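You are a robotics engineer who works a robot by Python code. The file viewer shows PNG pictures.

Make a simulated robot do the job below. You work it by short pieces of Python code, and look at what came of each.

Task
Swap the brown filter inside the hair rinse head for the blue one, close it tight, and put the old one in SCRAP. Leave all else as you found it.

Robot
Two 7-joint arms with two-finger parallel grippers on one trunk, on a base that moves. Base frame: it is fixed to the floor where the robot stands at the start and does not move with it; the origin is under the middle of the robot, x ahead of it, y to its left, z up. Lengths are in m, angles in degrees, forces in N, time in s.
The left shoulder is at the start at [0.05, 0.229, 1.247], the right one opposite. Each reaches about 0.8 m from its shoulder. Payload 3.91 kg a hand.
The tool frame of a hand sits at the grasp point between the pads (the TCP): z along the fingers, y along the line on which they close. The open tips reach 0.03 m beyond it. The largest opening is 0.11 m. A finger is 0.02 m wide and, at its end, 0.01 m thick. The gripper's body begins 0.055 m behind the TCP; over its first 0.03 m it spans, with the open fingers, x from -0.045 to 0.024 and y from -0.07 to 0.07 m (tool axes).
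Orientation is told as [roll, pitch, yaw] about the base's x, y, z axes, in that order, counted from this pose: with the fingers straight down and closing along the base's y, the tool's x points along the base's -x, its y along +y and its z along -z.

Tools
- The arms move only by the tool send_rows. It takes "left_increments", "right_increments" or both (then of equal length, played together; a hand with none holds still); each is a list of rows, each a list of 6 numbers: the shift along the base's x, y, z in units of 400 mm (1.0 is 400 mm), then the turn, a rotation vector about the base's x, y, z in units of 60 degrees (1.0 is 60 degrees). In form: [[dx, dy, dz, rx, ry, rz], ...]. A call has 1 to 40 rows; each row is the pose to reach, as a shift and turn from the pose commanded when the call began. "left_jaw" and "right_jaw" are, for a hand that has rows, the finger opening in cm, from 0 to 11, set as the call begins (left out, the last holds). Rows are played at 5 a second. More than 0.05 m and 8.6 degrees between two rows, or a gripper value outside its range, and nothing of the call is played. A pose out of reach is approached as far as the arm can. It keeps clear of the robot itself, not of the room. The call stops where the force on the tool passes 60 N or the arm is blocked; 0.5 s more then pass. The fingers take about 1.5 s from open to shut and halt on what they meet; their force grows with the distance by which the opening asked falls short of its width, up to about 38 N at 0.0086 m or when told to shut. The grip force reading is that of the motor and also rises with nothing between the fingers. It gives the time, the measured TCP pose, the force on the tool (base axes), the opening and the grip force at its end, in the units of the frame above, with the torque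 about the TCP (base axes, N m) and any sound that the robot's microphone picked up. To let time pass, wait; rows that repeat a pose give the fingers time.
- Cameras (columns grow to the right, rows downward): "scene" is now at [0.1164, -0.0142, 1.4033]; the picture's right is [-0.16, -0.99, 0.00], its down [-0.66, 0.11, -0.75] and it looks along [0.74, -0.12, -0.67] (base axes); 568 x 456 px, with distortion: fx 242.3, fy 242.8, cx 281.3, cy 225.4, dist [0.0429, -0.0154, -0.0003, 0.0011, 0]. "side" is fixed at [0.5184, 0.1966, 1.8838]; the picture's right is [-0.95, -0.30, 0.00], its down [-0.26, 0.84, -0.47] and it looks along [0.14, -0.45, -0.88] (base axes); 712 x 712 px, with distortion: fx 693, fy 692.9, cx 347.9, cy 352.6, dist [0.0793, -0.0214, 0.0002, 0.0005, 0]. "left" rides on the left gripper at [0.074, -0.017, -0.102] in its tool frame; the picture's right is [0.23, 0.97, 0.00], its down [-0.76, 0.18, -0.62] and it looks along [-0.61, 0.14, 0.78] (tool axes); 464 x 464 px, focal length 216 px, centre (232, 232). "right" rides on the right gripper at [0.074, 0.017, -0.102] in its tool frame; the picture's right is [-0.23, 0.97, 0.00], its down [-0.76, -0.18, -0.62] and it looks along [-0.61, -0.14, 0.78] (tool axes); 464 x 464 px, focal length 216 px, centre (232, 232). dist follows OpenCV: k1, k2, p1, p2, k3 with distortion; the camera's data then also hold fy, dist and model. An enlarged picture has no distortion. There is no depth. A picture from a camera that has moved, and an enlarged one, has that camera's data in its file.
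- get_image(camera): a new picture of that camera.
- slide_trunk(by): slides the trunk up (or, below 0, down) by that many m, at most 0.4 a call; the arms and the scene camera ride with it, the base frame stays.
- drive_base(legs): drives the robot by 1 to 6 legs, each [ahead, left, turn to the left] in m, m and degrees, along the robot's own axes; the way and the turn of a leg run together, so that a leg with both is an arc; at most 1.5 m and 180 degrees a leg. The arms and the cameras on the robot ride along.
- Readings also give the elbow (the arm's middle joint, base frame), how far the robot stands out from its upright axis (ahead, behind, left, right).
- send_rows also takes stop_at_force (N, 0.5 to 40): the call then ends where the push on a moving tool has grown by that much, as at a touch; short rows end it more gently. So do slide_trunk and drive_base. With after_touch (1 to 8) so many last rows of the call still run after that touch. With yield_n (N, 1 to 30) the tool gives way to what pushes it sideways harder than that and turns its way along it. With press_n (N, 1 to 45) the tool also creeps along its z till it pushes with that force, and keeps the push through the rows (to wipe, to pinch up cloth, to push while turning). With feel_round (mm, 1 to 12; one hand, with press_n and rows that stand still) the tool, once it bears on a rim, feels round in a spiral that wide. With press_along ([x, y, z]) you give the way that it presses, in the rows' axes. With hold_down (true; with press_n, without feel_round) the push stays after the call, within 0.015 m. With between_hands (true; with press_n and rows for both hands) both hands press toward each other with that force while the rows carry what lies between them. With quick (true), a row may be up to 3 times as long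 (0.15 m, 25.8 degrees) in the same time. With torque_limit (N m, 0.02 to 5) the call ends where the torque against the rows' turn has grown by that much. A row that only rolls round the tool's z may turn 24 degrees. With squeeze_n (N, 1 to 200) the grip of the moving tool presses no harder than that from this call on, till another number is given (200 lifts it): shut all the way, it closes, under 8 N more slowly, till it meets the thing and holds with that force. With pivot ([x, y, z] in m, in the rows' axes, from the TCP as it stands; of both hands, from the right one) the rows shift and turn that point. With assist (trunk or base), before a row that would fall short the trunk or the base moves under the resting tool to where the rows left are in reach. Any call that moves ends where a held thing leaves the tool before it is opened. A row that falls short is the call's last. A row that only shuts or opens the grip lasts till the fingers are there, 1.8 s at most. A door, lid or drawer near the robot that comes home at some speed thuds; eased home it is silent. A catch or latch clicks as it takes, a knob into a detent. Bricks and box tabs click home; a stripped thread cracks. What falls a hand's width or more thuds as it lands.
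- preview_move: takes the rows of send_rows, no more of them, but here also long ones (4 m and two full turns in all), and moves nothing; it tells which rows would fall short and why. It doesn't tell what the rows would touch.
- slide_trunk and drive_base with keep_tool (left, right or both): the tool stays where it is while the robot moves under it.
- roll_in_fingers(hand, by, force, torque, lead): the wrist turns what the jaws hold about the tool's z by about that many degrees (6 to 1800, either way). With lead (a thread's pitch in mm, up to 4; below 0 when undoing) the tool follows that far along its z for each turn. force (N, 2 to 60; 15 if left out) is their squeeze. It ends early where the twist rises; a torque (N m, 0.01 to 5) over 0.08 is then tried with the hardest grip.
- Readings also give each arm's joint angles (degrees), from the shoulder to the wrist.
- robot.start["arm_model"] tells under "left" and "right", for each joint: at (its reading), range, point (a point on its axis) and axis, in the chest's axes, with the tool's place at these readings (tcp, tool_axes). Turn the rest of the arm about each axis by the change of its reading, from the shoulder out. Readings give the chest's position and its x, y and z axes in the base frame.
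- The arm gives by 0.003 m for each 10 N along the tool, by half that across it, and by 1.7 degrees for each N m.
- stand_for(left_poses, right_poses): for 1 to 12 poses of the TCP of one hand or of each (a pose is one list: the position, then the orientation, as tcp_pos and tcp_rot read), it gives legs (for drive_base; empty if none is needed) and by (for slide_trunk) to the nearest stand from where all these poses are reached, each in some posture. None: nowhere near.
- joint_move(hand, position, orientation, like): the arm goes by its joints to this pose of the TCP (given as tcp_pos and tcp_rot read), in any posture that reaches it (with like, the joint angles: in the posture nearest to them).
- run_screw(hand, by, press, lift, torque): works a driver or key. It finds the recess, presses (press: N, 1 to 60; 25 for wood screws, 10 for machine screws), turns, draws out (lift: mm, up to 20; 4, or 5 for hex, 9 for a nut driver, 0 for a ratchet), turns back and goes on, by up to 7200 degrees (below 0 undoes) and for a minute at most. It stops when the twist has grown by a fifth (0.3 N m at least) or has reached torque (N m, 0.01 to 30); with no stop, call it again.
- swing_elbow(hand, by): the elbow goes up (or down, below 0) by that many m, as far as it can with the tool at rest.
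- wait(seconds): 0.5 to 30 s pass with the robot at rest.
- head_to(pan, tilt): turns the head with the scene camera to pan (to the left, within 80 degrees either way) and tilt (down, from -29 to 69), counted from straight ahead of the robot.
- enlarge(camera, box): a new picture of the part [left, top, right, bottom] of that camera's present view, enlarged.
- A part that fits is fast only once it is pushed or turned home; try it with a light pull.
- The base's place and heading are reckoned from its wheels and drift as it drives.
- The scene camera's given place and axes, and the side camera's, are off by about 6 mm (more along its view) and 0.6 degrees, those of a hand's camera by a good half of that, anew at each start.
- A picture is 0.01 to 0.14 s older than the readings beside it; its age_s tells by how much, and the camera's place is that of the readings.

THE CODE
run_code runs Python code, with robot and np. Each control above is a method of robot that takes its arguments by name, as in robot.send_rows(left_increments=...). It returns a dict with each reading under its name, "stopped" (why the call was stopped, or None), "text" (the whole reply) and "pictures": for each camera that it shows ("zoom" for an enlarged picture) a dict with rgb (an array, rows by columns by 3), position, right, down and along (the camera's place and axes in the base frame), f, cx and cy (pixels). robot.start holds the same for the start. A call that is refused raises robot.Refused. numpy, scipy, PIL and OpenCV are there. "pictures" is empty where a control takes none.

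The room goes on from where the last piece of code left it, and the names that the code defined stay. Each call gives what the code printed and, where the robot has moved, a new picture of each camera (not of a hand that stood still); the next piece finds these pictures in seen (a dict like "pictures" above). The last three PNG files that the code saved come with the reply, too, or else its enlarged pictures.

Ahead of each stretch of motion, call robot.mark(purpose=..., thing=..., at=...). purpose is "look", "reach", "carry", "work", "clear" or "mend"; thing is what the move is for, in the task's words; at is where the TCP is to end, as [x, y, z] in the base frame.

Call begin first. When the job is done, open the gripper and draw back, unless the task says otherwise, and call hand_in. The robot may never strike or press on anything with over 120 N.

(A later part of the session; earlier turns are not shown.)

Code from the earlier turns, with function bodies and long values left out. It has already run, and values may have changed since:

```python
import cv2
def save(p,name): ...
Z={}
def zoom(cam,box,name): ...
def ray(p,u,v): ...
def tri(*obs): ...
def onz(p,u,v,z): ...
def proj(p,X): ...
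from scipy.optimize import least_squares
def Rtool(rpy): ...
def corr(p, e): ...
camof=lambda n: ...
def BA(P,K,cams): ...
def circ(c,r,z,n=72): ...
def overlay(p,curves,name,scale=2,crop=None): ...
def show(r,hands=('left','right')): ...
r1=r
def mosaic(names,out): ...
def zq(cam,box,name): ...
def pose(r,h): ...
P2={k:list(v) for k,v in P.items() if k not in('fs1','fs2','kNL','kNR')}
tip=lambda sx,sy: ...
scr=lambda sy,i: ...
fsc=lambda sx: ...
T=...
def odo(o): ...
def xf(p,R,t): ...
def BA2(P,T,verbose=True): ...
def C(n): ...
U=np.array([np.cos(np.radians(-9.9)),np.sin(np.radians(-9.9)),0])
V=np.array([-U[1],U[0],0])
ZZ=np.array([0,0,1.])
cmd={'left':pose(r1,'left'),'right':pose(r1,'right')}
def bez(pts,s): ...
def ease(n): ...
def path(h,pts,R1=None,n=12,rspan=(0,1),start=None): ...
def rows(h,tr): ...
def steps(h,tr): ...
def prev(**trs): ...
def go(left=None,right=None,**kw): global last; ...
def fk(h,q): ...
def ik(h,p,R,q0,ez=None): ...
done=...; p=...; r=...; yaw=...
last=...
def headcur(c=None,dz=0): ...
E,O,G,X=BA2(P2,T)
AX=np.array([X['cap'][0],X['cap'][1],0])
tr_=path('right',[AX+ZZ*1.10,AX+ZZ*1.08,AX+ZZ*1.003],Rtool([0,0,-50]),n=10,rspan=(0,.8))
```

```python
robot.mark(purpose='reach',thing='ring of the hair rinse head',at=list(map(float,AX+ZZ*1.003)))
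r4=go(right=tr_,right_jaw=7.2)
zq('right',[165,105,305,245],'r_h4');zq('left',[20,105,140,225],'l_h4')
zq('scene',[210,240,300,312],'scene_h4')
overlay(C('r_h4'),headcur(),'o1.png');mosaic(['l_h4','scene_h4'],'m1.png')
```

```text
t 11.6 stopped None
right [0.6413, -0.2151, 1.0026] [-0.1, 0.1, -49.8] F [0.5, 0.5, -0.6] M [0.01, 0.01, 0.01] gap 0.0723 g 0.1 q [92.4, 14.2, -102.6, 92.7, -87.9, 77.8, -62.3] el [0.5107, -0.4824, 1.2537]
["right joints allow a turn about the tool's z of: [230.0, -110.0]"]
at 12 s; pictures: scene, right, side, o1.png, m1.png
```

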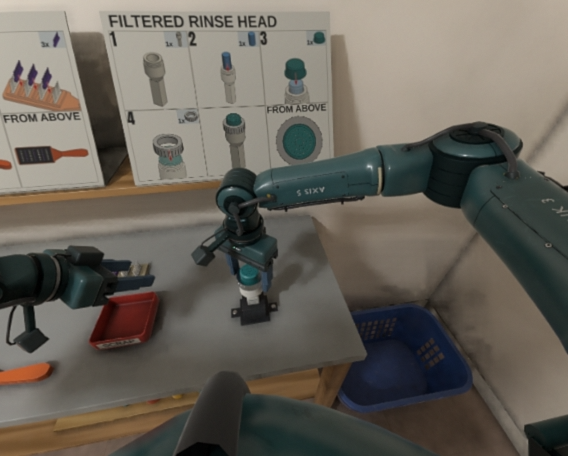

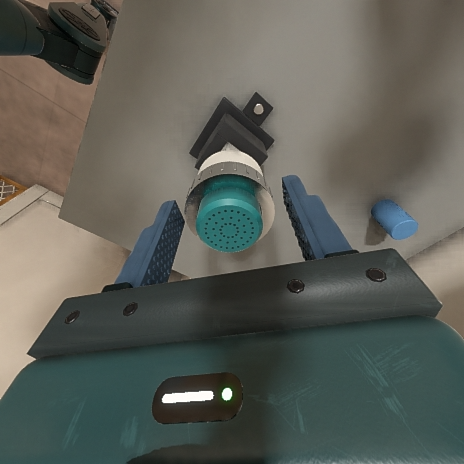

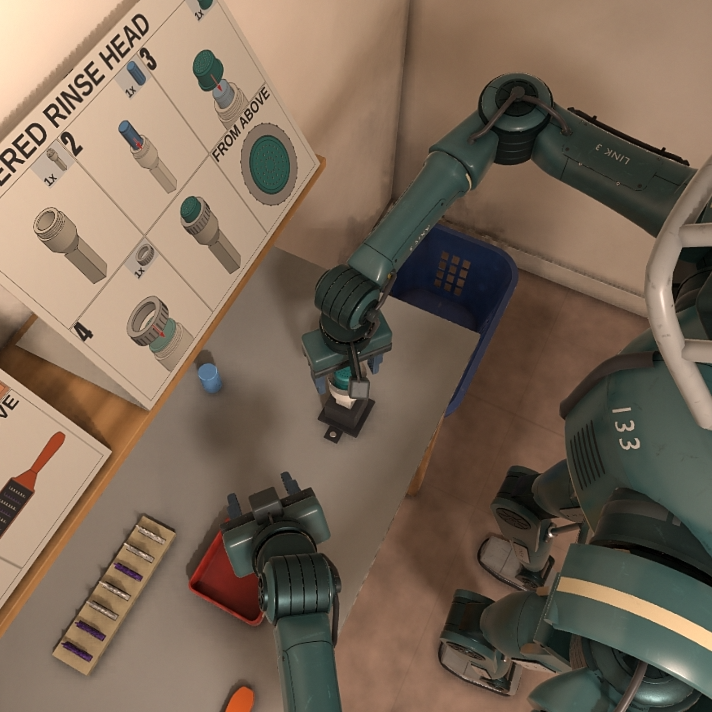

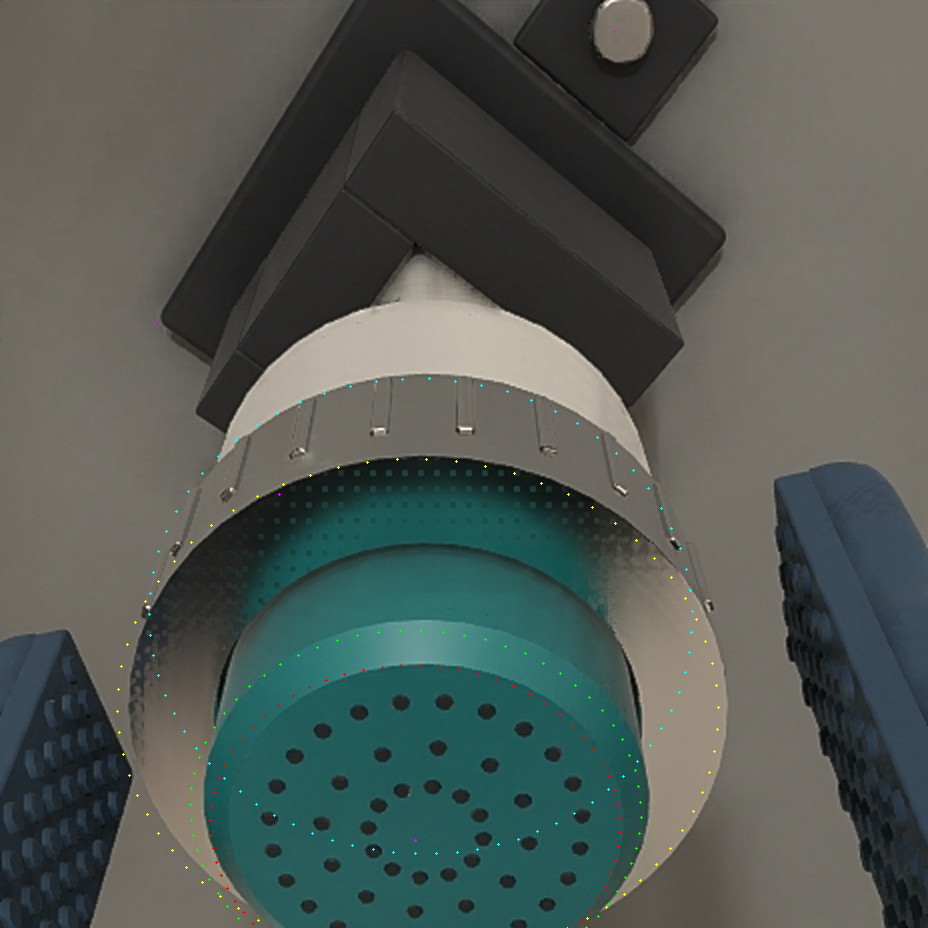

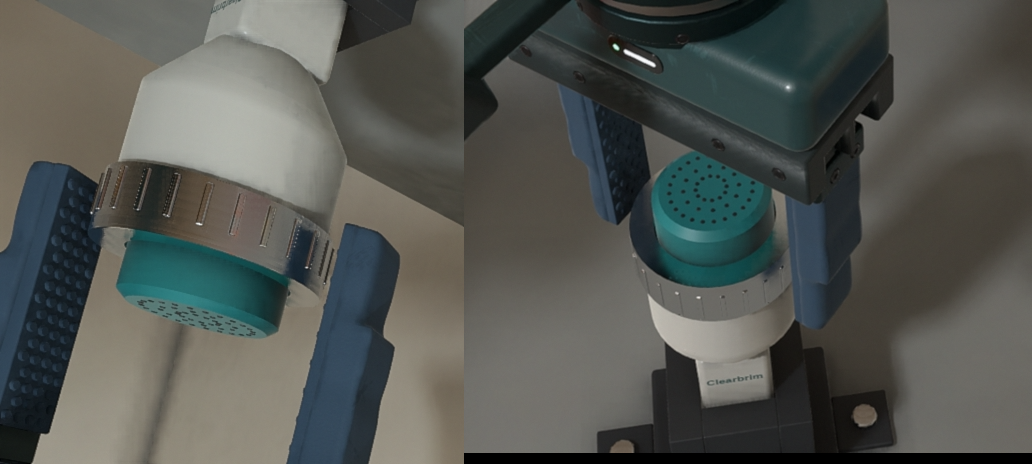

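```python
def toolcam(h):
    t,R=pose(r1,h);p=xf(Z['l_1' if h=='left' else 'r_1'],R.T,-R.T@t)
    obs=[(fn(G),n,u,v) for hh,rr,fn,n,u,v in T if camof(n)==h]
    def f(e):
        q=corr(p,e);r=[]
        for Xt,n,u,v in obs:
            qq=dict(q,f=Z[n]['f'],cx=Z[n]['cx'],cy=Z[n]['cy']);r+=list((proj(qq,Xt)[0]-[u,v])/2)
        return np.r_[r,(e-E[h])/[.001,.001,.001,.002,.002,.002]]
    s=least_squares(f,E[h],x_scale=.001);q=corr(p,s.x)
    return {k:q[k] for k in('position','right','down','along')}
TC={h:toolcam(h) for h in('left','right')}
print(TC)
def CT(n): return dict(Z[n],**TC[camof(n)])   # camera in tool frame
q=CT('r_h4')
print(proj(q,np.array([[sx*G[0],sy*0.0361,G[1]] for sy in(-1,1) for sx in(1,-1)])).round(1))
for z in(-0.004,-0.005,-0.006):print('cap in tool',onz(q,212.8,416,z))
# ring silhouette fit
def fitcirc(q,pts,r=None,z=None,x0=(0,0,0,0.02)):
    def f(x):
        zz=x[2] if z is None else z; rr=x[3] if r is None else r
        o=[]
        for u,v in pts:
            a,d=ray(q,u,v);w=a+d*(zz-a[2])/d[2];o.append(np.hypot(w[0]-x[0],w[1]-x[1])-rr)
        return np.array(o)*1000
    s=least_squares(f,np.array(x0,float),x_scale=.001);return s.x.round(4),np.abs(s.fun).max().round(2)
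pts=np.array([(131,700),(425,456),(727,700),(200,552),(660,560),(190,860),(660,865)])/2-.25
print(fitcirc(q,pts,r=0.028),fitcirc(q,pts,z=0.0105))
a=tri((C('l_h4'),345,224),(C('scene_h4'),155,224),(C('r_h4'),387.5,239));b=tri((C('l_h4'),70,166),(C('r_h4'),33,315));c=tri((C('l_h4'),197,319),(C('scene_h4'),247.5,189),(C('r_h4'),212.8,416))
print(a,b,c,Rtool([0,0,-50]).T@(c[0]-(a[0]+b[0])/2)+[G[0],0,G[1]])
```

```text
{'left': {'position': array([ 0.07163996, -0.01788684, -0.09870806]), 'right': array([0.22478085, 0.97439772, 0.00476008]), 'down': array([-0.76612171,  0.17974867, -0.61704776]), 'along': array([-0.60210555,  0.13505372,  0.7869113 ])}, 'right': {'position': array([ 0.07391127,  0.0188408 , -0.10178486]), 'right': array([-0.22645673,  0.97402035,  0.00130625]), 'down': array([-0.76294535, -0.17654844, -0.62188829]), 'along': array([-0.60550123, -0.14182739,  0.78310488])}}
[[ 34.8 314. ]
 [ 68.  387.7]
 [385.7 240. ]
 [393.8 324.4]]
cap in tool [-0.0003 -0.0002 -0.004 ]
cap in tool [ 0.0005  0.     -0.005 ]
cap in tool [ 0.0012  0.0002 -0.006 ]
(array([-0.0007, -0.0003,  0.0106,  0.02  ]), np.float64(0.42)) (array([-0.0006, -0.0003,  0.0049,  0.028 ]), np.float64(0.42))
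(array([ 0.6615, -0.1838,  0.9746]), [0.001, 0.0009, 0.0014]) (array([ 0.6059, -0.23  ,  0.9746]), [0.001, 0.001]) (array([ 0.6393, -0.2139,  1.0081]), [0.0011, 0.0006, 0.0015]) [ 0.0006775  -0.00020966 -0.0052484 ]
at 12 s; pictures: none, as the robot has not moved
```

```python
def extra(r): print([l for l in r['text'].split('\n') if not l.startswith(('left_','right_','clock','trunk','robot x','stands','chest','head pan'))])
robot.mark(purpose='work',thing='ring of the hair rinse head (unscrew)',at=list(map(float,AX+ZZ*1.005)))
r=robot.roll_in_fingers(hand='right',by=-180,force=25,torque=2.0,lead=-3)
show(r,['right']);extra(r);last=r
zq('left',[20,105,140,225],'l_h5');zq('right',[165,125,305,265],'r_h5')
mosaic(['l_h4','l_h5','r_h5'],'m1.png')
```

```text
t 22.0 stopped None
right [0.639, -0.2146, 1.0057] [0.2, -0.1, -50.1] F [-0.2, -0.4, -0.5] M [-0.01, -0.02, 0.01] gap 0.0704 g 0.1 q [90.0, 14.9, -99.0, 93.2, -90.7, 81.0, -61.7] el [0.5113, -0.4853, 1.2431]
['fingers rolled: -180.0', 'strokes: 3']
at 22 s; pictures: scene, right, side, m1.png
```

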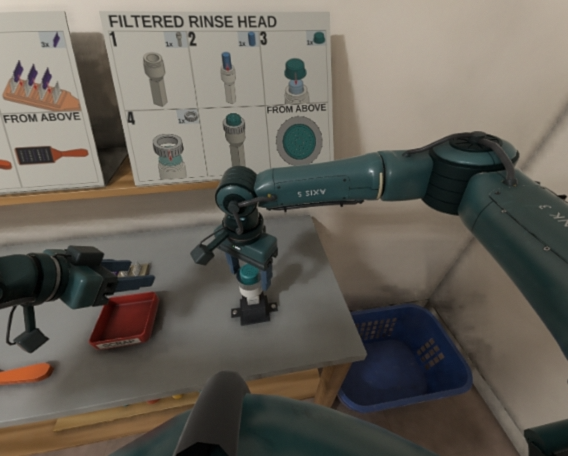

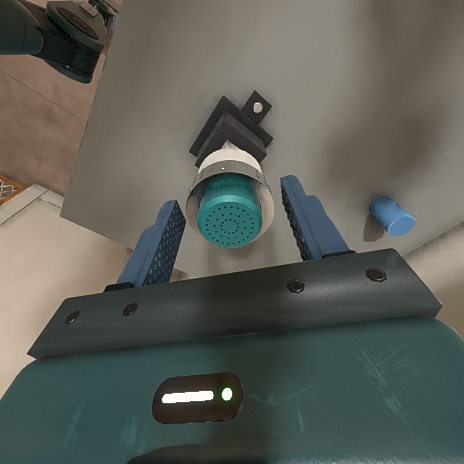

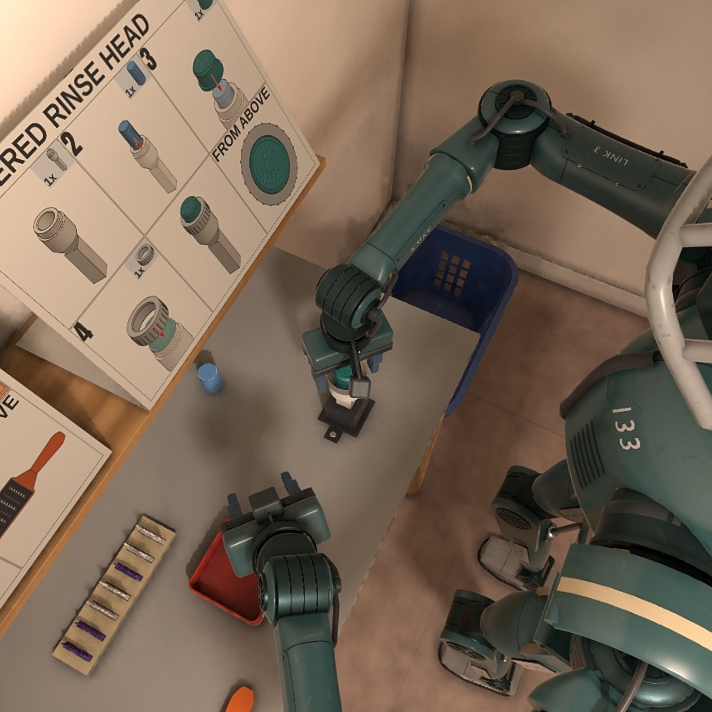

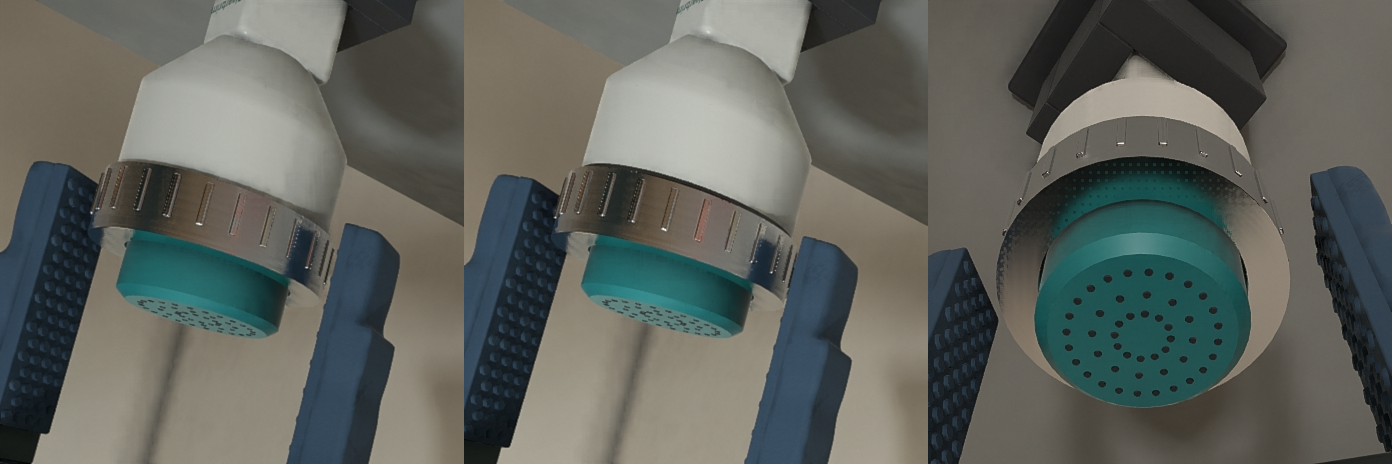

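```python
print('cap in tool',onz(CT('r_h5'),1143-928,336,-0.005+0.0032))
cmd['right']=(AX+ZZ*1.0062,Rtool([0,0,-50]))
def twist(h,y0,y1,z1,n,xy=None):
    p0,R0=cmd[h];p1=np.array([p0[0],p0[1],z1]) if xy is None else np.array([xy[0],xy[1],z1])
    w=np.ones(n);w[0]=w[-1]=0.5;e=np.cumsum(w)/w.sum()
    return [(p0+(p1-p0)*s,Rtool([0,0,y0+(y1-y0)*s])) for s in e]
def hold(h,n=1): return [cmd[h]]*n
t=twist('right',-50,-140,1.0045,5)
try:
    go(right=t,right_jaw=6.6)
except robot.Refused as ex:
    print(ex)
```

```text
cap in tool [ 0.0009  0.0005 -0.0018]
t 23.6 stopped None
right [0.641, -0.2154, 1.0034] [-0.1, -0.2, -140.1] F [0.8, -0.5, 0.2] M [0.01, 0.03, -0.01] gap 0.0659 g 0.1 q [88.8, 14.8, -97.8, 92.7, -91.5, 82.2, 28.1] el [0.5124, -0.4826, 1.2381]
["right joints allow a turn about the tool's z of: [140.0, -200.0]"]
at 24 s; pictures: scene, right, side
```

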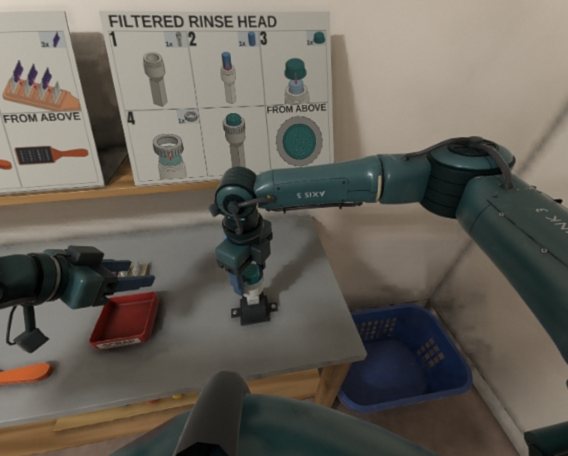

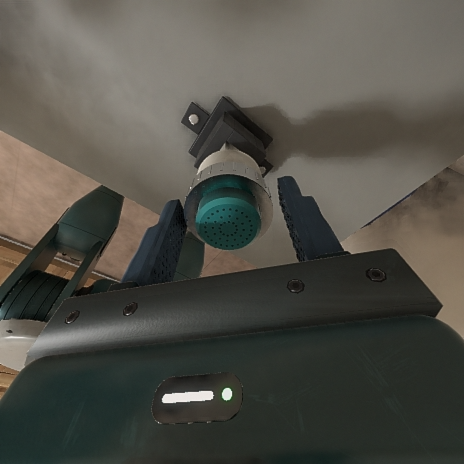

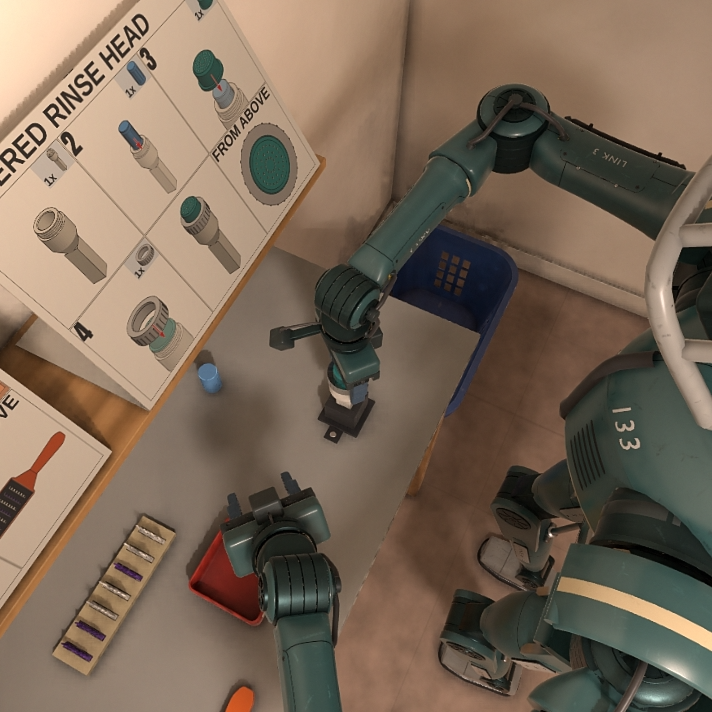

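```python
zq('right',[165,125,305,265],'r_h6')
go(right=hold('right'),right_jaw=0,squeeze_n=20)
go(right=twist('right',-140,40,1.007,9))
zq('left',[20,105,140,225],'l_h7');zq('right',[165,125,305,265],'r_h7')
mosaic(['r_h6','l_h7','r_h7'],'m1.png')
```

```text
t 24.4 stopped None
right [0.6409, -0.2153, 1.0034] [-0.1, -0.2, -140.2] F [-1.3, -0.1, 0.5] M [0.01, -0.04, 0.01] gap 0.0553 g 18.3 q [88.8, 14.8, -97.8, 92.7, -91.5, 82.1, 28.2] el [0.5124, -0.4826, 1.2381]
["right joints allow a turn about the tool's z of: [140.0, -200.0]"]
t 26.8 stopped None
right [0.6405, -0.2155, 1.0067] [0.6, -0.7, 40.3] F [-1.5, 1.4, -1.7] M [0.23, 0.17, -0.01] gap 0.0553 g 17.7 q [90.3, 15.5, -99.0, 93.4, -90.0, 80.3, -152.4] el [0.5079, -0.4858, 1.2435]
["right joints allow a turn about the tool's z of: [320.0, -20.0]"]
at 27 s; pictures: scene, right, side, m1.png
```

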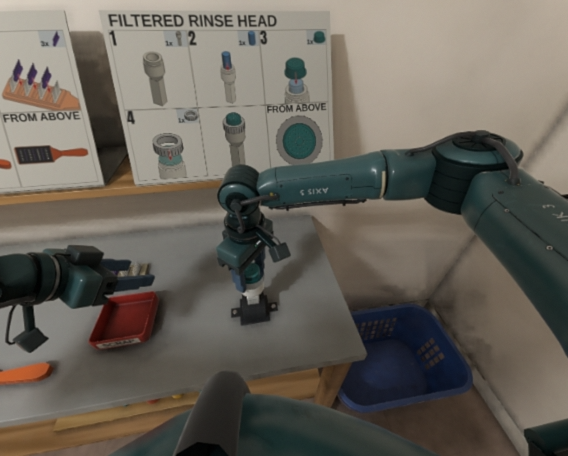

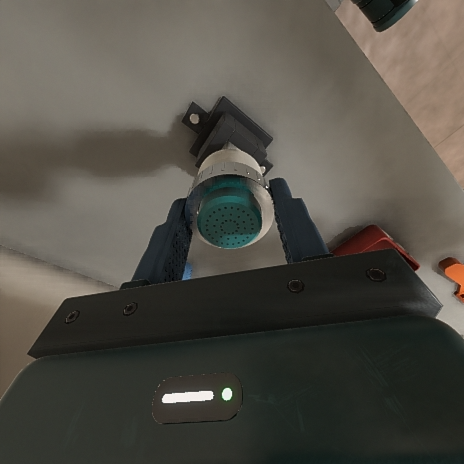

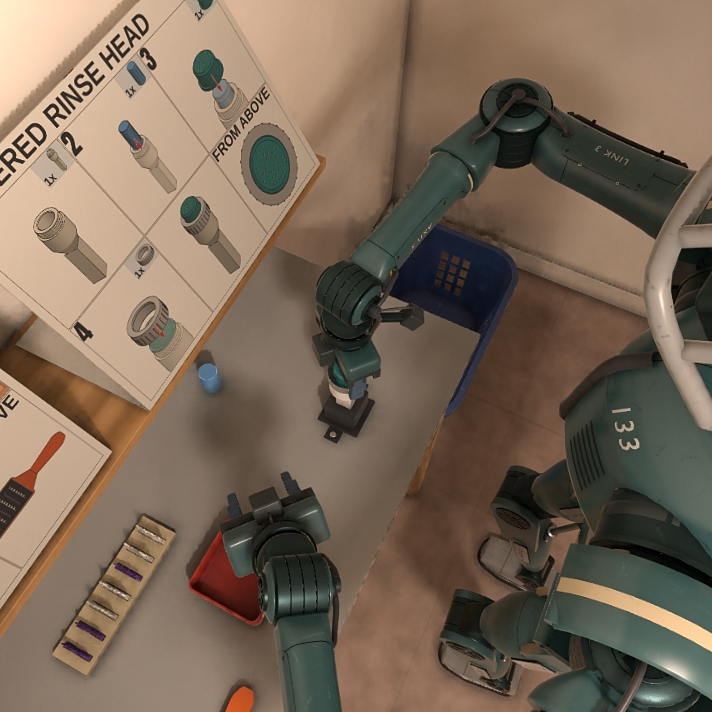

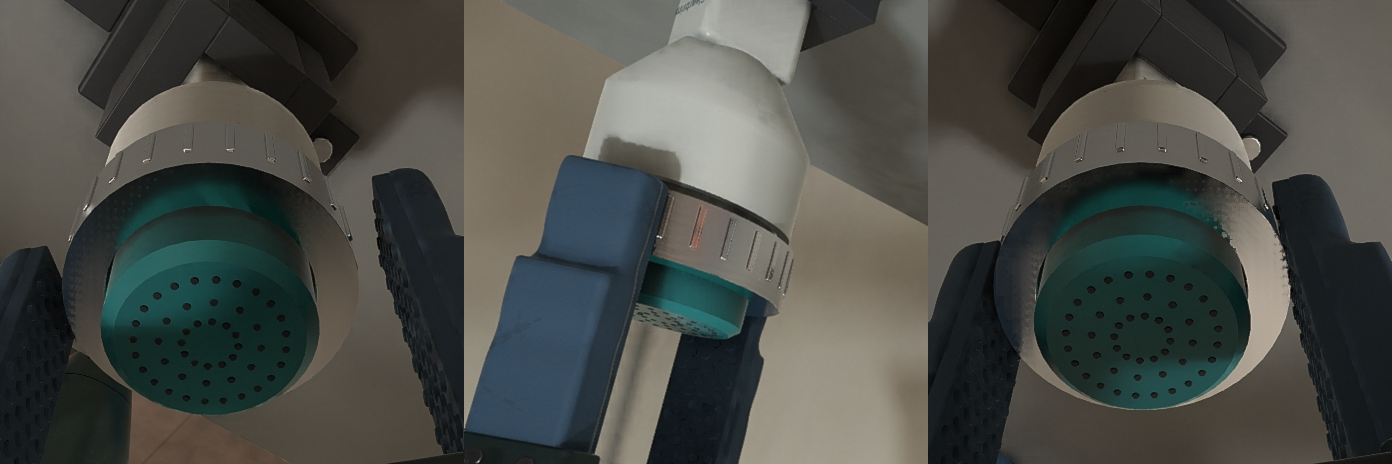

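```python
AXR=AX+np.array([-0.0004,0.0004,0])
zring=1.006;turned=360
def undo_stroke():
    global zring,turned
    go(right=hold('right'),right_jaw=6.6)
    go(right=twist('right',40,-140,zring,9,xy=AXR))
    zq('left',[20,105,140,225],'l_a')
    go(right=hold('right'),right_jaw=0,squeeze_n=20)
    r=go(right=twist('right',-140,40,zring+0.003,9))
    zring+=0.0015;turned+=180
    zq('left',[20,105,140,225],'l_b');zq('right',[165,125,305,265],'r_b')
    mosaic(['l_a','l_b','r_b'],'m1.png')
    return r
r=undo_stroke()
```

```text
t 27.3 stopped None
right [0.6413, -0.2163, 1.0079] [0.0, -0.2, 40.2] F [0.0, -0.6, -0.1] M [0.0, -0.03, -0.03] gap 0.0661 g 0.0 q [90.4, 15.0, -99.3, 93.0, -90.2, 80.7, -152.2] el [0.5112, -0.4838, 1.2407]
["right joints allow a turn about the tool's z of: [320.0, -20.0]"]
t 29.5 stopped None
right [0.6394, -0.2144, 1.006] [-0.1, -0.3, -140.0] F [0.2, -0.6, 0.0] M [0.02, 0.01, -0.02] gap 0.0661 g 0.1 q [89.1, 14.8, -97.9, 92.6, -91.1, 82.2, 27.8] el [0.5077, -0.4825, 1.2403]
["right joints allow a turn about the tool's z of: [140.0, -200.0]"]
t 30.2 stopped None
right [0.639, -0.2143, 1.0058] [0.2, -0.1, -140.0] F [-1.3, 0.0, 0.7] M [0.03, 0.02, -0.03] gap 0.0555 g 13.4 q [89.1, 14.8, -98.0, 92.9, -91.4, 82.1, 28.2] el [0.5077, -0.4825, 1.2403]
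["right joints allow a turn about the tool's z of: [140.0, -200.0]"]
t 32.4 stopped None
right [0.6396, -0.2142, 1.008] [0.4, -0.2, 40.0] F [-0.3, 0.8, -3.1] M [0.02, -0.04, -0.03] gap 0.0552 g 18.6 q [90.4, 15.0, -99.0, 93.1, -89.8, 80.7, -152.0] el [0.5119, -0.4802, 1.2461]
["right joints allow a turn about the tool's z of: [320.0, -20.0]"]
at 32 s; pictures: scene, side, m1.png
```

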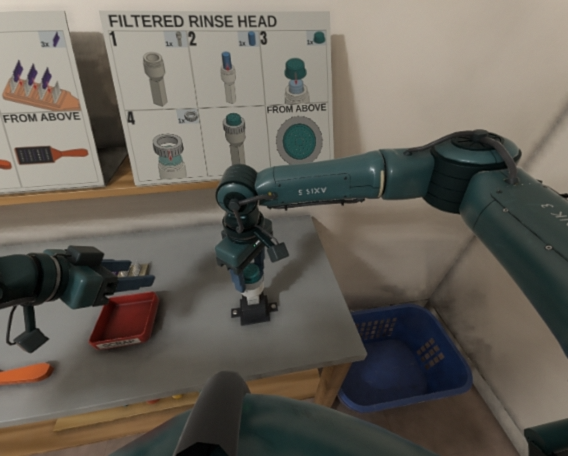

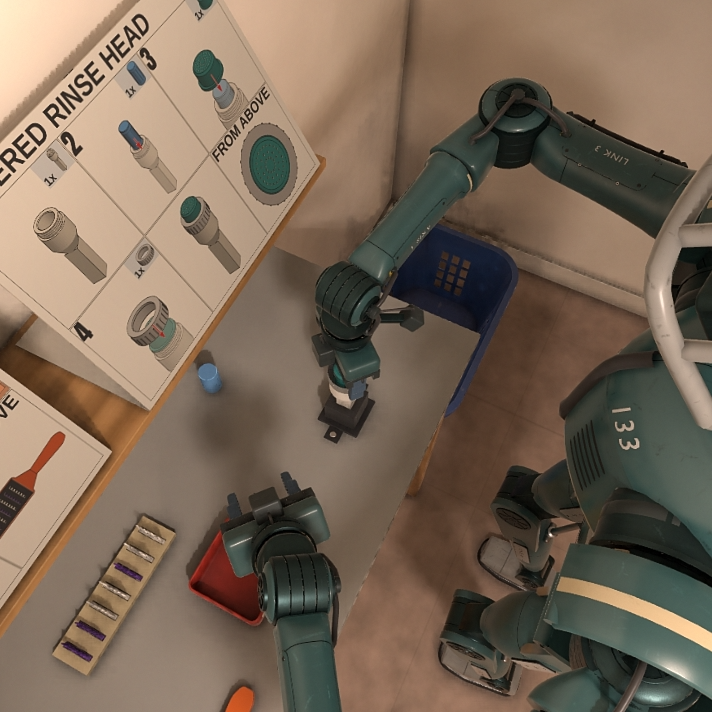

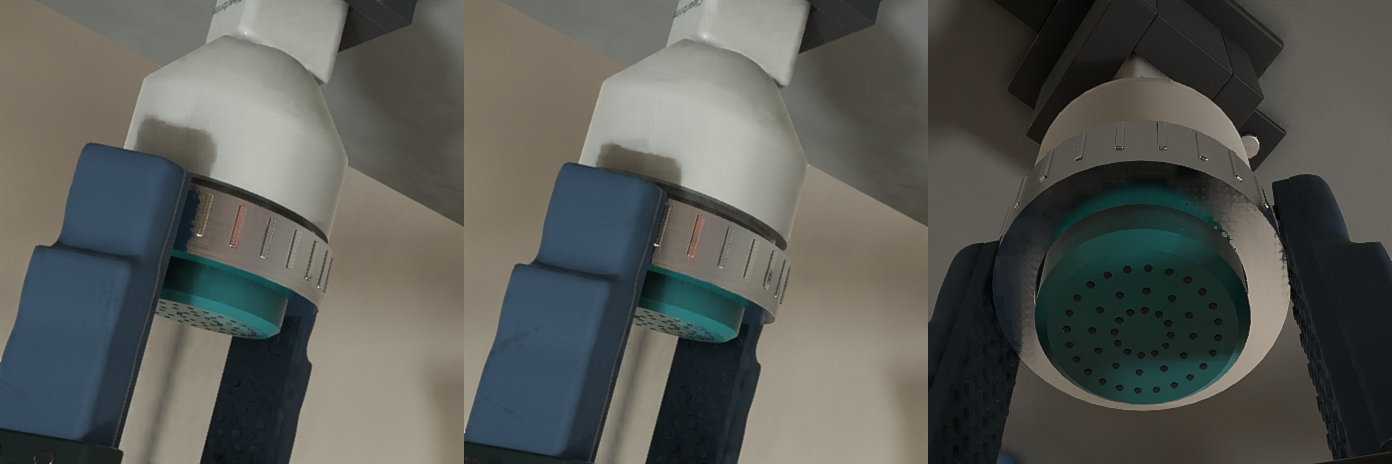

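```python
r=undo_stroke()
```

```text
t 33.0 stopped None
right [0.6398, -0.214, 1.01] [0.4, -0.2, 40.0] F [-1.0, 0.2, -0.2] M [-0.05, -0.03, -0.03] gap 0.066 g 0.0 q [90.5, 15.0, -98.9, 93.0, -89.7, 80.9, -152.1] el [0.5119, -0.4802, 1.2461]
["right joints allow a turn about the tool's z of: [320.0, -20.0]"]
t 35.2 stopped None
right [0.6411, -0.2156, 1.0073] [0.1, -0.2, -140.2] F [-1.0, -0.2, -0.7] M [-0.02, 0.03, -0.02] gap 0.066 g 0.2 q [90.1, 14.8, -98.7, 93.0, -90.4, 81.5, 28.2] el [0.5107, -0.4831, 1.2419]
["right joints allow a turn about the tool's z of: [140.0, -200.0]"]
t 36.2 stopped None
right [0.641, -0.2155, 1.0072] [0.1, -0.2, -140.1] F [-0.1, -0.2, 0.4] M [0.05, 0.01, -0.01] gap 0.055 g 18.7 q [90.1, 14.8, -98.7, 93.0, -90.4, 81.5, 28.2] el [0.5107, -0.4831, 1.2419]
["right joints allow a turn about the tool's z of: [140.0, -200.0]"]
t 38.4 stopped None
right [0.6402, -0.2145, 1.0097] [0.4, -0.1, 40.0] F [-0.4, 1.4, -0.7] M [0.14, -0.03, -0.1] gap 0.055 g 18.0 q [90.2, 14.9, -98.5, 92.9, -89.9, 81.4, -152.1] el [0.5105, -0.4799, 1.2433]
["right joints allow a turn about the tool's z of: [320.0, -20.0]"]
at 38 s; pictures: scene, side, m1.png
```

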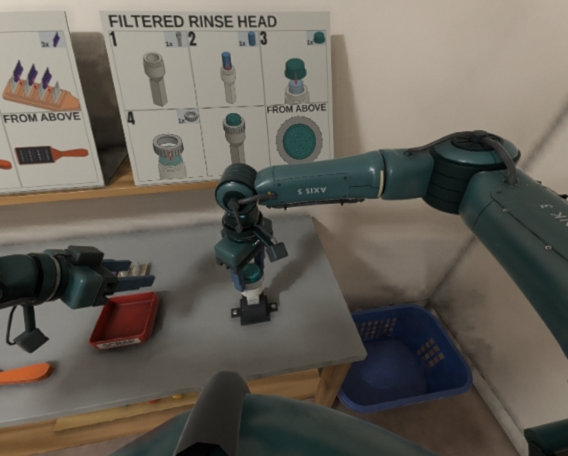

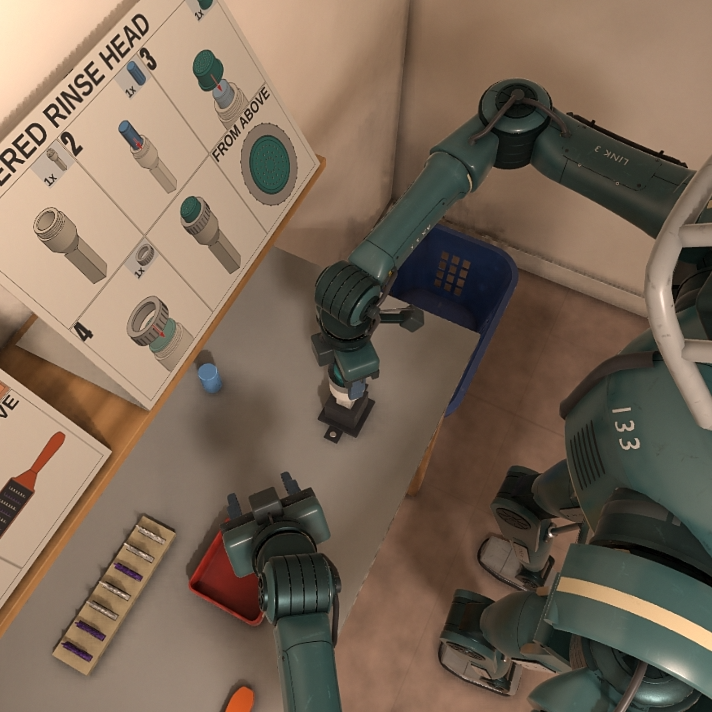

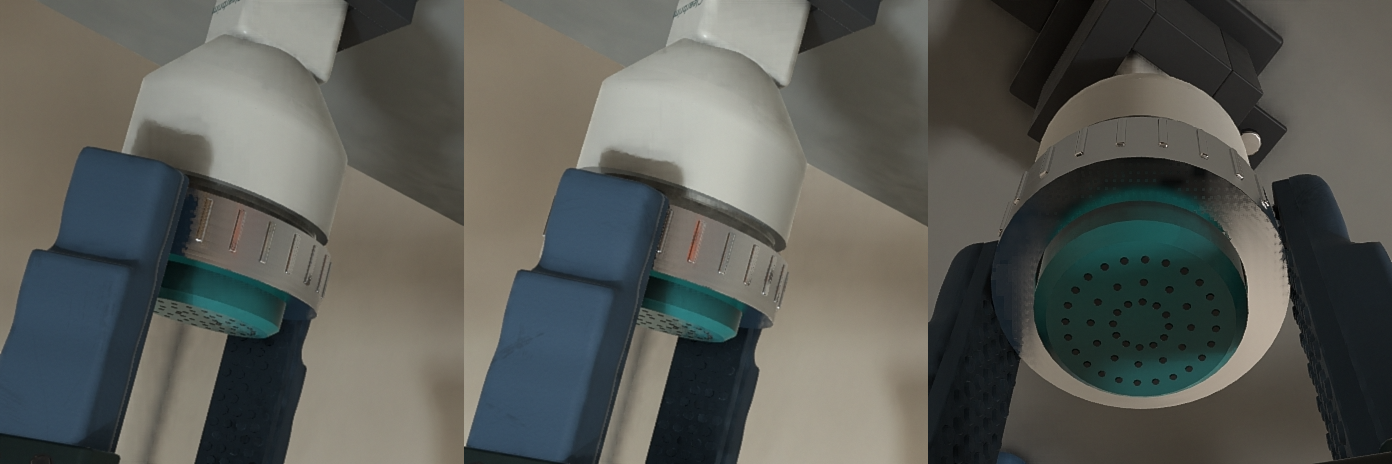

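```python
def shift(a,b,box):
    A=cv2.cvtColor(np.asarray(Z[a]['rgb']).astype(np.uint8),cv2.COLOR_RGB2GRAY);B=cv2.cvtColor(np.asarray(Z[b]['rgb']).astype(np.uint8),cv2.COLOR_RGB2GRAY)
    m=cv2.matchTemplate(B,A[box[1]:box[3],box[0]:box[2]],cv2.TM_CCOEFF_NORMED);_,s,_,l=cv2.minMaxLoc(m)
    return l[0]-box[0],l[1]-box[1],round(s,3)
BOX=[130,22,280,100]
print('before',shift('l_h4','l_a',BOX),shift('l_h4','l_b',BOX))
r=undo_stroke()
print(turned,shift('l_h4','l_a',BOX),shift('l_h4','l_b',BOX))
```

```text
before (1, 0, 0.992) (-4, 4, 0.986)
t 39.0 stopped None
right [0.6405, -0.2137, 1.0107] [0.2, -0.2, 40.0] F [1.0, 0.6, 0.1] M [0.02, 0.01, 0.01] gap 0.0661 g 0.1 q [90.3, 15.1, -98.5, 93.2, -90.1, 81.3, -152.0] el [0.5084, -0.4853, 1.243]
["right joints allow a turn about the tool's z of: [320.0, -20.0]"]
t 41.1 stopped None
right [0.6397, -0.2149, 1.0085] [0.0, -0.1, -140.0] F [0.0, 0.2, 0.5] M [0.02, 0.03, 0.02] gap 0.0661 g 0.0 q [90.5, 14.8, -99.0, 93.2, -90.0, 81.2, 28.2] el [0.5124, -0.4845, 1.247]
["right joints allow a turn about the tool's z of: [140.0, -200.0]"]
t 42.0 stopped None
right [0.6396, -0.2144, 1.0072] [0.0, -0.1, -140.1] F [-0.6, 0.0, 0.1] M [0.02, -0.03, 0.02] gap 0.0549 g 18.4 q [90.4, 14.8, -99.0, 93.1, -90.1, 81.1, 28.3] el [0.5124, -0.4845, 1.247]
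["right joints allow a turn about the tool's z of: [140.0, -200.0]"]
t 44.3 stopped None
right [0.64, -0.2148, 1.0119] [0.3, -0.2, 40.2] F [0.3, 0.6, -0.6] M [0.01, 0.0, 0.01] gap 0.0551 g 18.2 q [90.6, 15.1, -98.7, 93.3, -89.8, 81.1, -152.0] el [0.5103, -0.4852, 1.2438]
["right joints allow a turn about the tool's z of: [320.0, -20.0]"]
900 (2, 0, 0.992) (-2, 0, 0.987)
at 44 s; pictures: scene, side, m1.png
```

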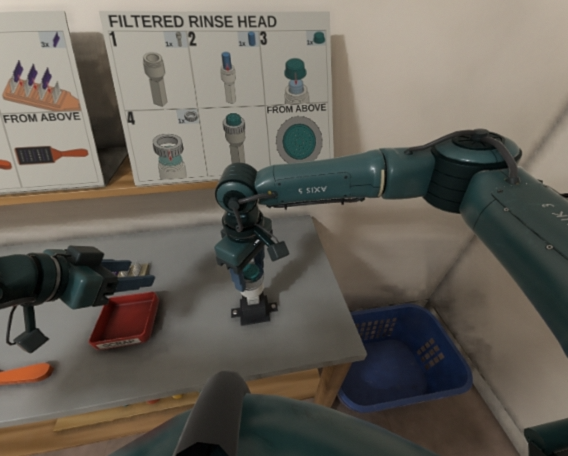

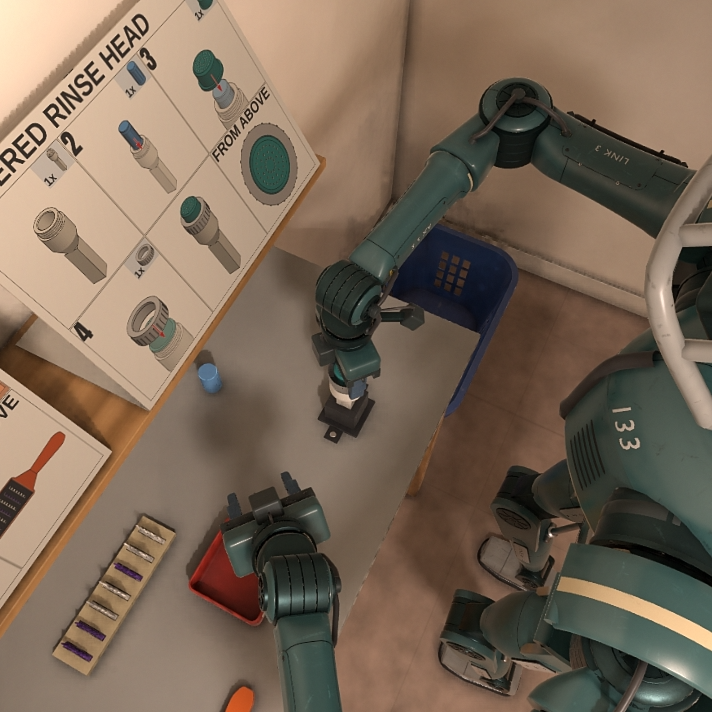

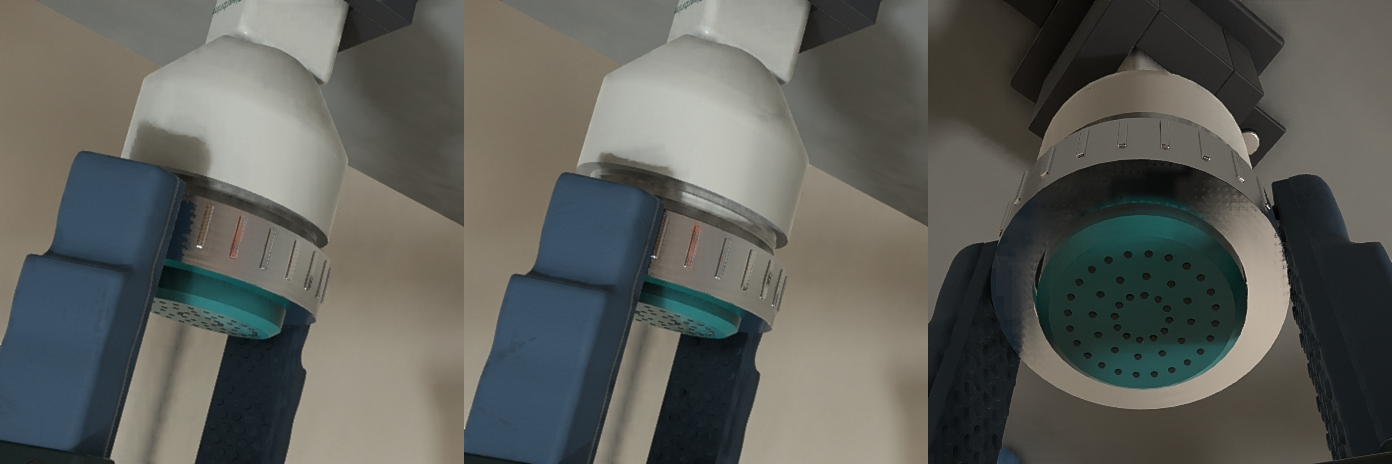

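```python
Z['r_free']=Z['r_b'];Z['l_free']=Z['l_b'];RFREE=cmd['right'];print(RFREE[0])
RWAIT=AX-0.19*V-0.03*U+1.07*ZZ
robot.mark(purpose='carry',thing='ring of the hair rinse head (lift off)',at=list(map(float,RWAIT)))
go(right=path('right',[AXR+ZZ*1.026],n=4))
zq('left',[20,105,140,225],'l_b');zq('right',[165,125,305,265],'r_b')
print(shift('l_h4','l_b',BOX));mosaic(['l_b','r_b'],'m1.png')
```

```text
[ 0.63976828 -0.21411782  1.012     ]
t 45.4 stopped None
right [0.6412, -0.2152, 1.0246] [0.3, -0.3, 40.0] F [0.1, 0.4, -0.1] M [0.02, 0.02, 0.03] gap 0.0551 g 18.1 q [91.8, 15.3, -97.6, 93.7, -88.6, 82.3, -151.9] el [0.5098, -0.4885, 1.2508]
["right joints allow a turn about the tool's z of: [320.0, -20.0]"]
(2, 1, 0.992)
at 45 s; pictures: scene, right, side, m1.png
```

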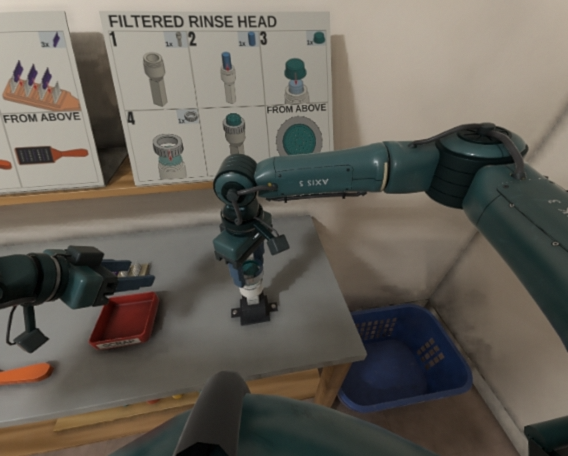

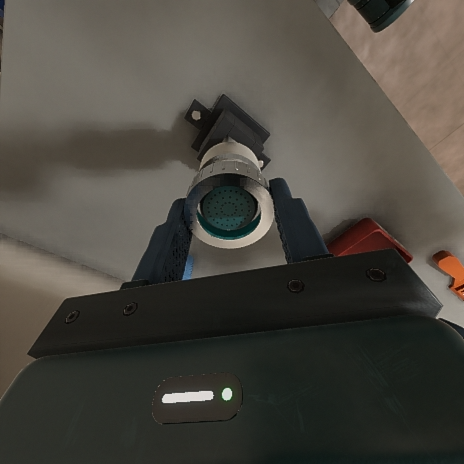

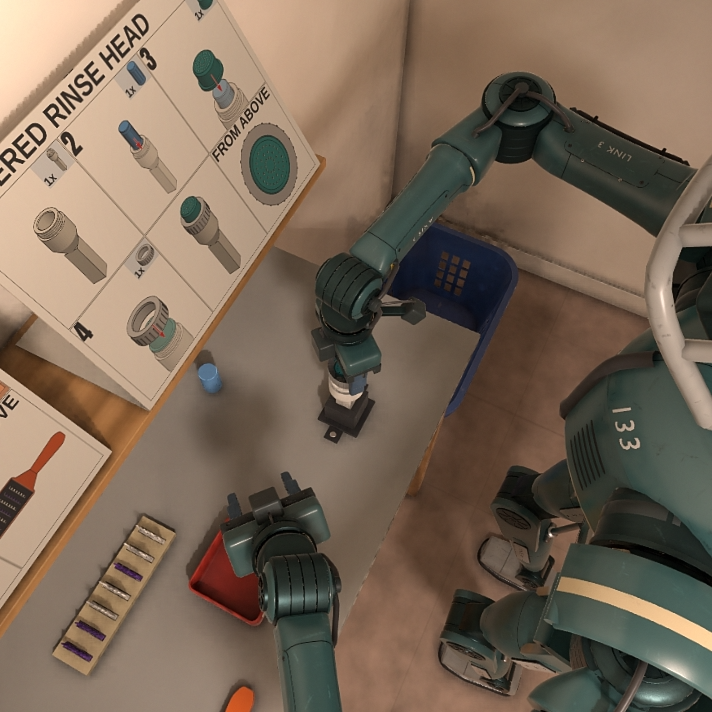

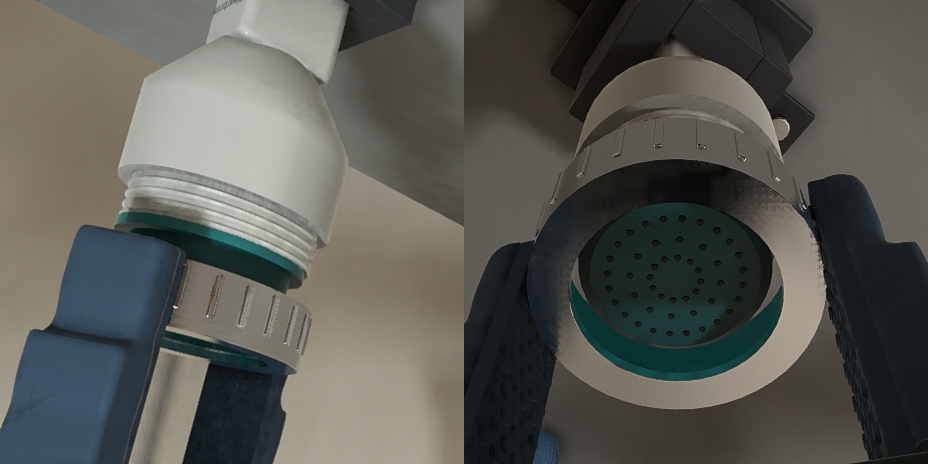

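```python
def sil(q,u,v,ax):
    o,d=ray(q,u,v);t=((ax[:2]-o[:2])@d[:2])/(d[:2]@d[:2]);w=o+t*d
    s=np.sign(d[0]*(w[1]-ax[1])-d[1]*(w[0]-ax[0]))
    return round(float(s*np.linalg.norm(w[:2]-ax[:2])),4),round(float(w[2]),4)
q=C('l_b')
for nm,u,v in[('fl bot L',120,214),('fl top L',117,223),('fl bot R',307,273),('fl top R',303,285),('sh L',118,170),('sh R',328,243)]:print(nm,sil(q,u,v,AX))
print('cap top',sil(C('l_h4'),197,319,AX))
CORN=np.array([0.0096,0,0.0283])
def gp(xy,z,yaw,pitch=-45):
    R=Rtool([0,pitch,yaw]);return np.array([xy[0],xy[1],z])-R@CORN,R
ql=np.array(last['left_joint angles'])
PLACE=AX+0.125*V+0.03*U
TRAY=np.array([0.709,0.066,0])
for nm,(p,R) in dict(cap=gp(AX,0.992,-35),place=gp(PLACE,0.856,-25),tray=gp(TRAY,0.895,-15),blue=gp(X['blue'],0.888,-28)).items():
    for ez in(1.05,1.12,1.2):
        qq,e=ik('left',p,R,ql,ez);w=fk('left',qq)[2];print(nm,ez,qq.round(0),round(e,2),'wrist',np.round([w[5]@U,w[5]@V,w[5][2]],3),'elbow',np.round([w[3]@U,w[3]@V,w[3][2]],3))
RWAIT=AX-0.18*V+0.005*U+1.11*ZZ
tr_=path('right',[AXR+ZZ*1.09,AXR+ZZ*1.11,RWAIT],n=11);tr_+=[tr_[-1]]*5
pc,Rc=gp(AX,0.9925,-35)
tl_=hold('left',3)+path('left',[pc-0.07*Rc[:,2]+0.02*ZZ,pc-0.04*Rc[:,2],pc],Rc,n=13,rspan=(0,.8))
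print(np.array([t[0]-AX for t in tr_]).round(4)[:6]);print(np.array([Rc.T@(t[0]-pc) for t in tl_]).round(3))
prev(left=tl_,right=tr_)
```

```text
fl bot L (-0.024, 0.986)
fl top L (-0.0241, 0.9887)
fl bot R (0.0213, 0.9857)
fl top R (0.0211, 0.9896)
sh L (-0.0268, 0.9744)
sh R (0.0247, 0.9746)
cap top (-0.0018, 1.0083)
cap 1.05 [  46.   24.  -67.  125. -162.   87. -126.] 0.0 wrist [ 0.534 -0.039  1.153] elbow [0.497 0.241 1.05 ]
cap 1.12 [  63.   28.  -84.  125. -156.   81. -111.] 0.0 wrist [ 0.534 -0.039  1.153] elbow [0.536 0.26  1.12 ]
cap 1.2 [  81.   28. -101.  125. -151.   73.  -95.] 0.0 wrist [ 0.534 -0.039  1.153] elbow [0.564 0.257 1.2  ]
place 1.05 [  43.   45.  -78.  114. -164.   59. -116.] 15.7 wrist [0.571 0.067 1.03 ] elbow [0.446 0.336 1.08 ]
place 1.12 [  60.   45.  -98.  114. -164.   58. -101.] 15.14 wrist [0.57  0.062 1.031] elbow [0.486 0.334 1.128]
place 1.2 [  77.   39. -119.  114. -164.   56.  -85.] 15.3 wrist [0.569 0.057 1.031] elbow [0.527 0.313 1.183]
tray 1.05 [  -3.   52.  -20.  123. -161.   57. -140.] 0.0 wrist [0.54  0.2   1.056] elbow [0.293 0.371 1.05 ]
tray 1.12 [  16.   67.  -46.  123. -164.   51. -119.] 0.03 wrist [0.54  0.2   1.056] elbow [0.334 0.41  1.12 ]
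tray 1.2 [  38.   71.  -72.  123. -164.   49. -109.] 3.86 wrist [0.544 0.202 1.06 ] elbow [0.362 0.419 1.16 ]
blue 1.05 [  47.   16.  -56.   72. -157.   53. -148.] 0.0 wrist [0.742 0.003 1.049] elbow [0.514 0.198 1.05 ]
blue 1.12 [  64.   21.  -86.   72. -147.   44. -127.] 0.0 wrist [0.742 0.003 1.049] elbow [0.551 0.224 1.12 ]
blue 1.2 [  83.   17. -117.   72. -141.   33. -103.] 0.0 wrist [0.742 0.003 1.049] elbow [0.581 0.207 1.2  ]
[[-4.0000e-04  4.0000e-04  1.0314e+00]
 [-4.0000e-04  1.0000e-04  1.0464e+00]
 [-9.0000e-04 -3.0000e-03  1.0684e+00]
 [-3.2000e-03 -1.9000e-02  1.0901e+00]
 [-7.2000e-03 -4.7200e-02  1.1013e+00]
 [-1.1700e-02 -7.8200e-02  1.1062e+00]]
[[ 0.041  0.2   -0.07 ]
 [ 0.041  0.2   -0.07 ]
 [ 0.041  0.2   -0.07 ]
 [ 0.04   0.196 -0.071]
 [ 0.037  0.185 -0.071]
 [ 0.032  0.168 -0.072]
 [ 0.027  0.146 -0.073]
 [ 0.02   0.121 -0.073]
 [ 0.014  0.094 -0.072]
 [ 0.007  0.067 -0.069]
 [ 0.002  0.04  -0.062]
 [-0.001  0.018 -0.05 ]
 [-0.001  0.004 -0.033]
 [-0.001  0.    -0.016]
 [-0.     0.    -0.004]
 [ 0.     0.     0.   ]]
{'left': (np.float64(0.0284), np.float64(2.2)), 'right': (np.float64(0.0318), np.float64(0.0))}
every row is in reach
at 45 s; pictures: scene, side
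```

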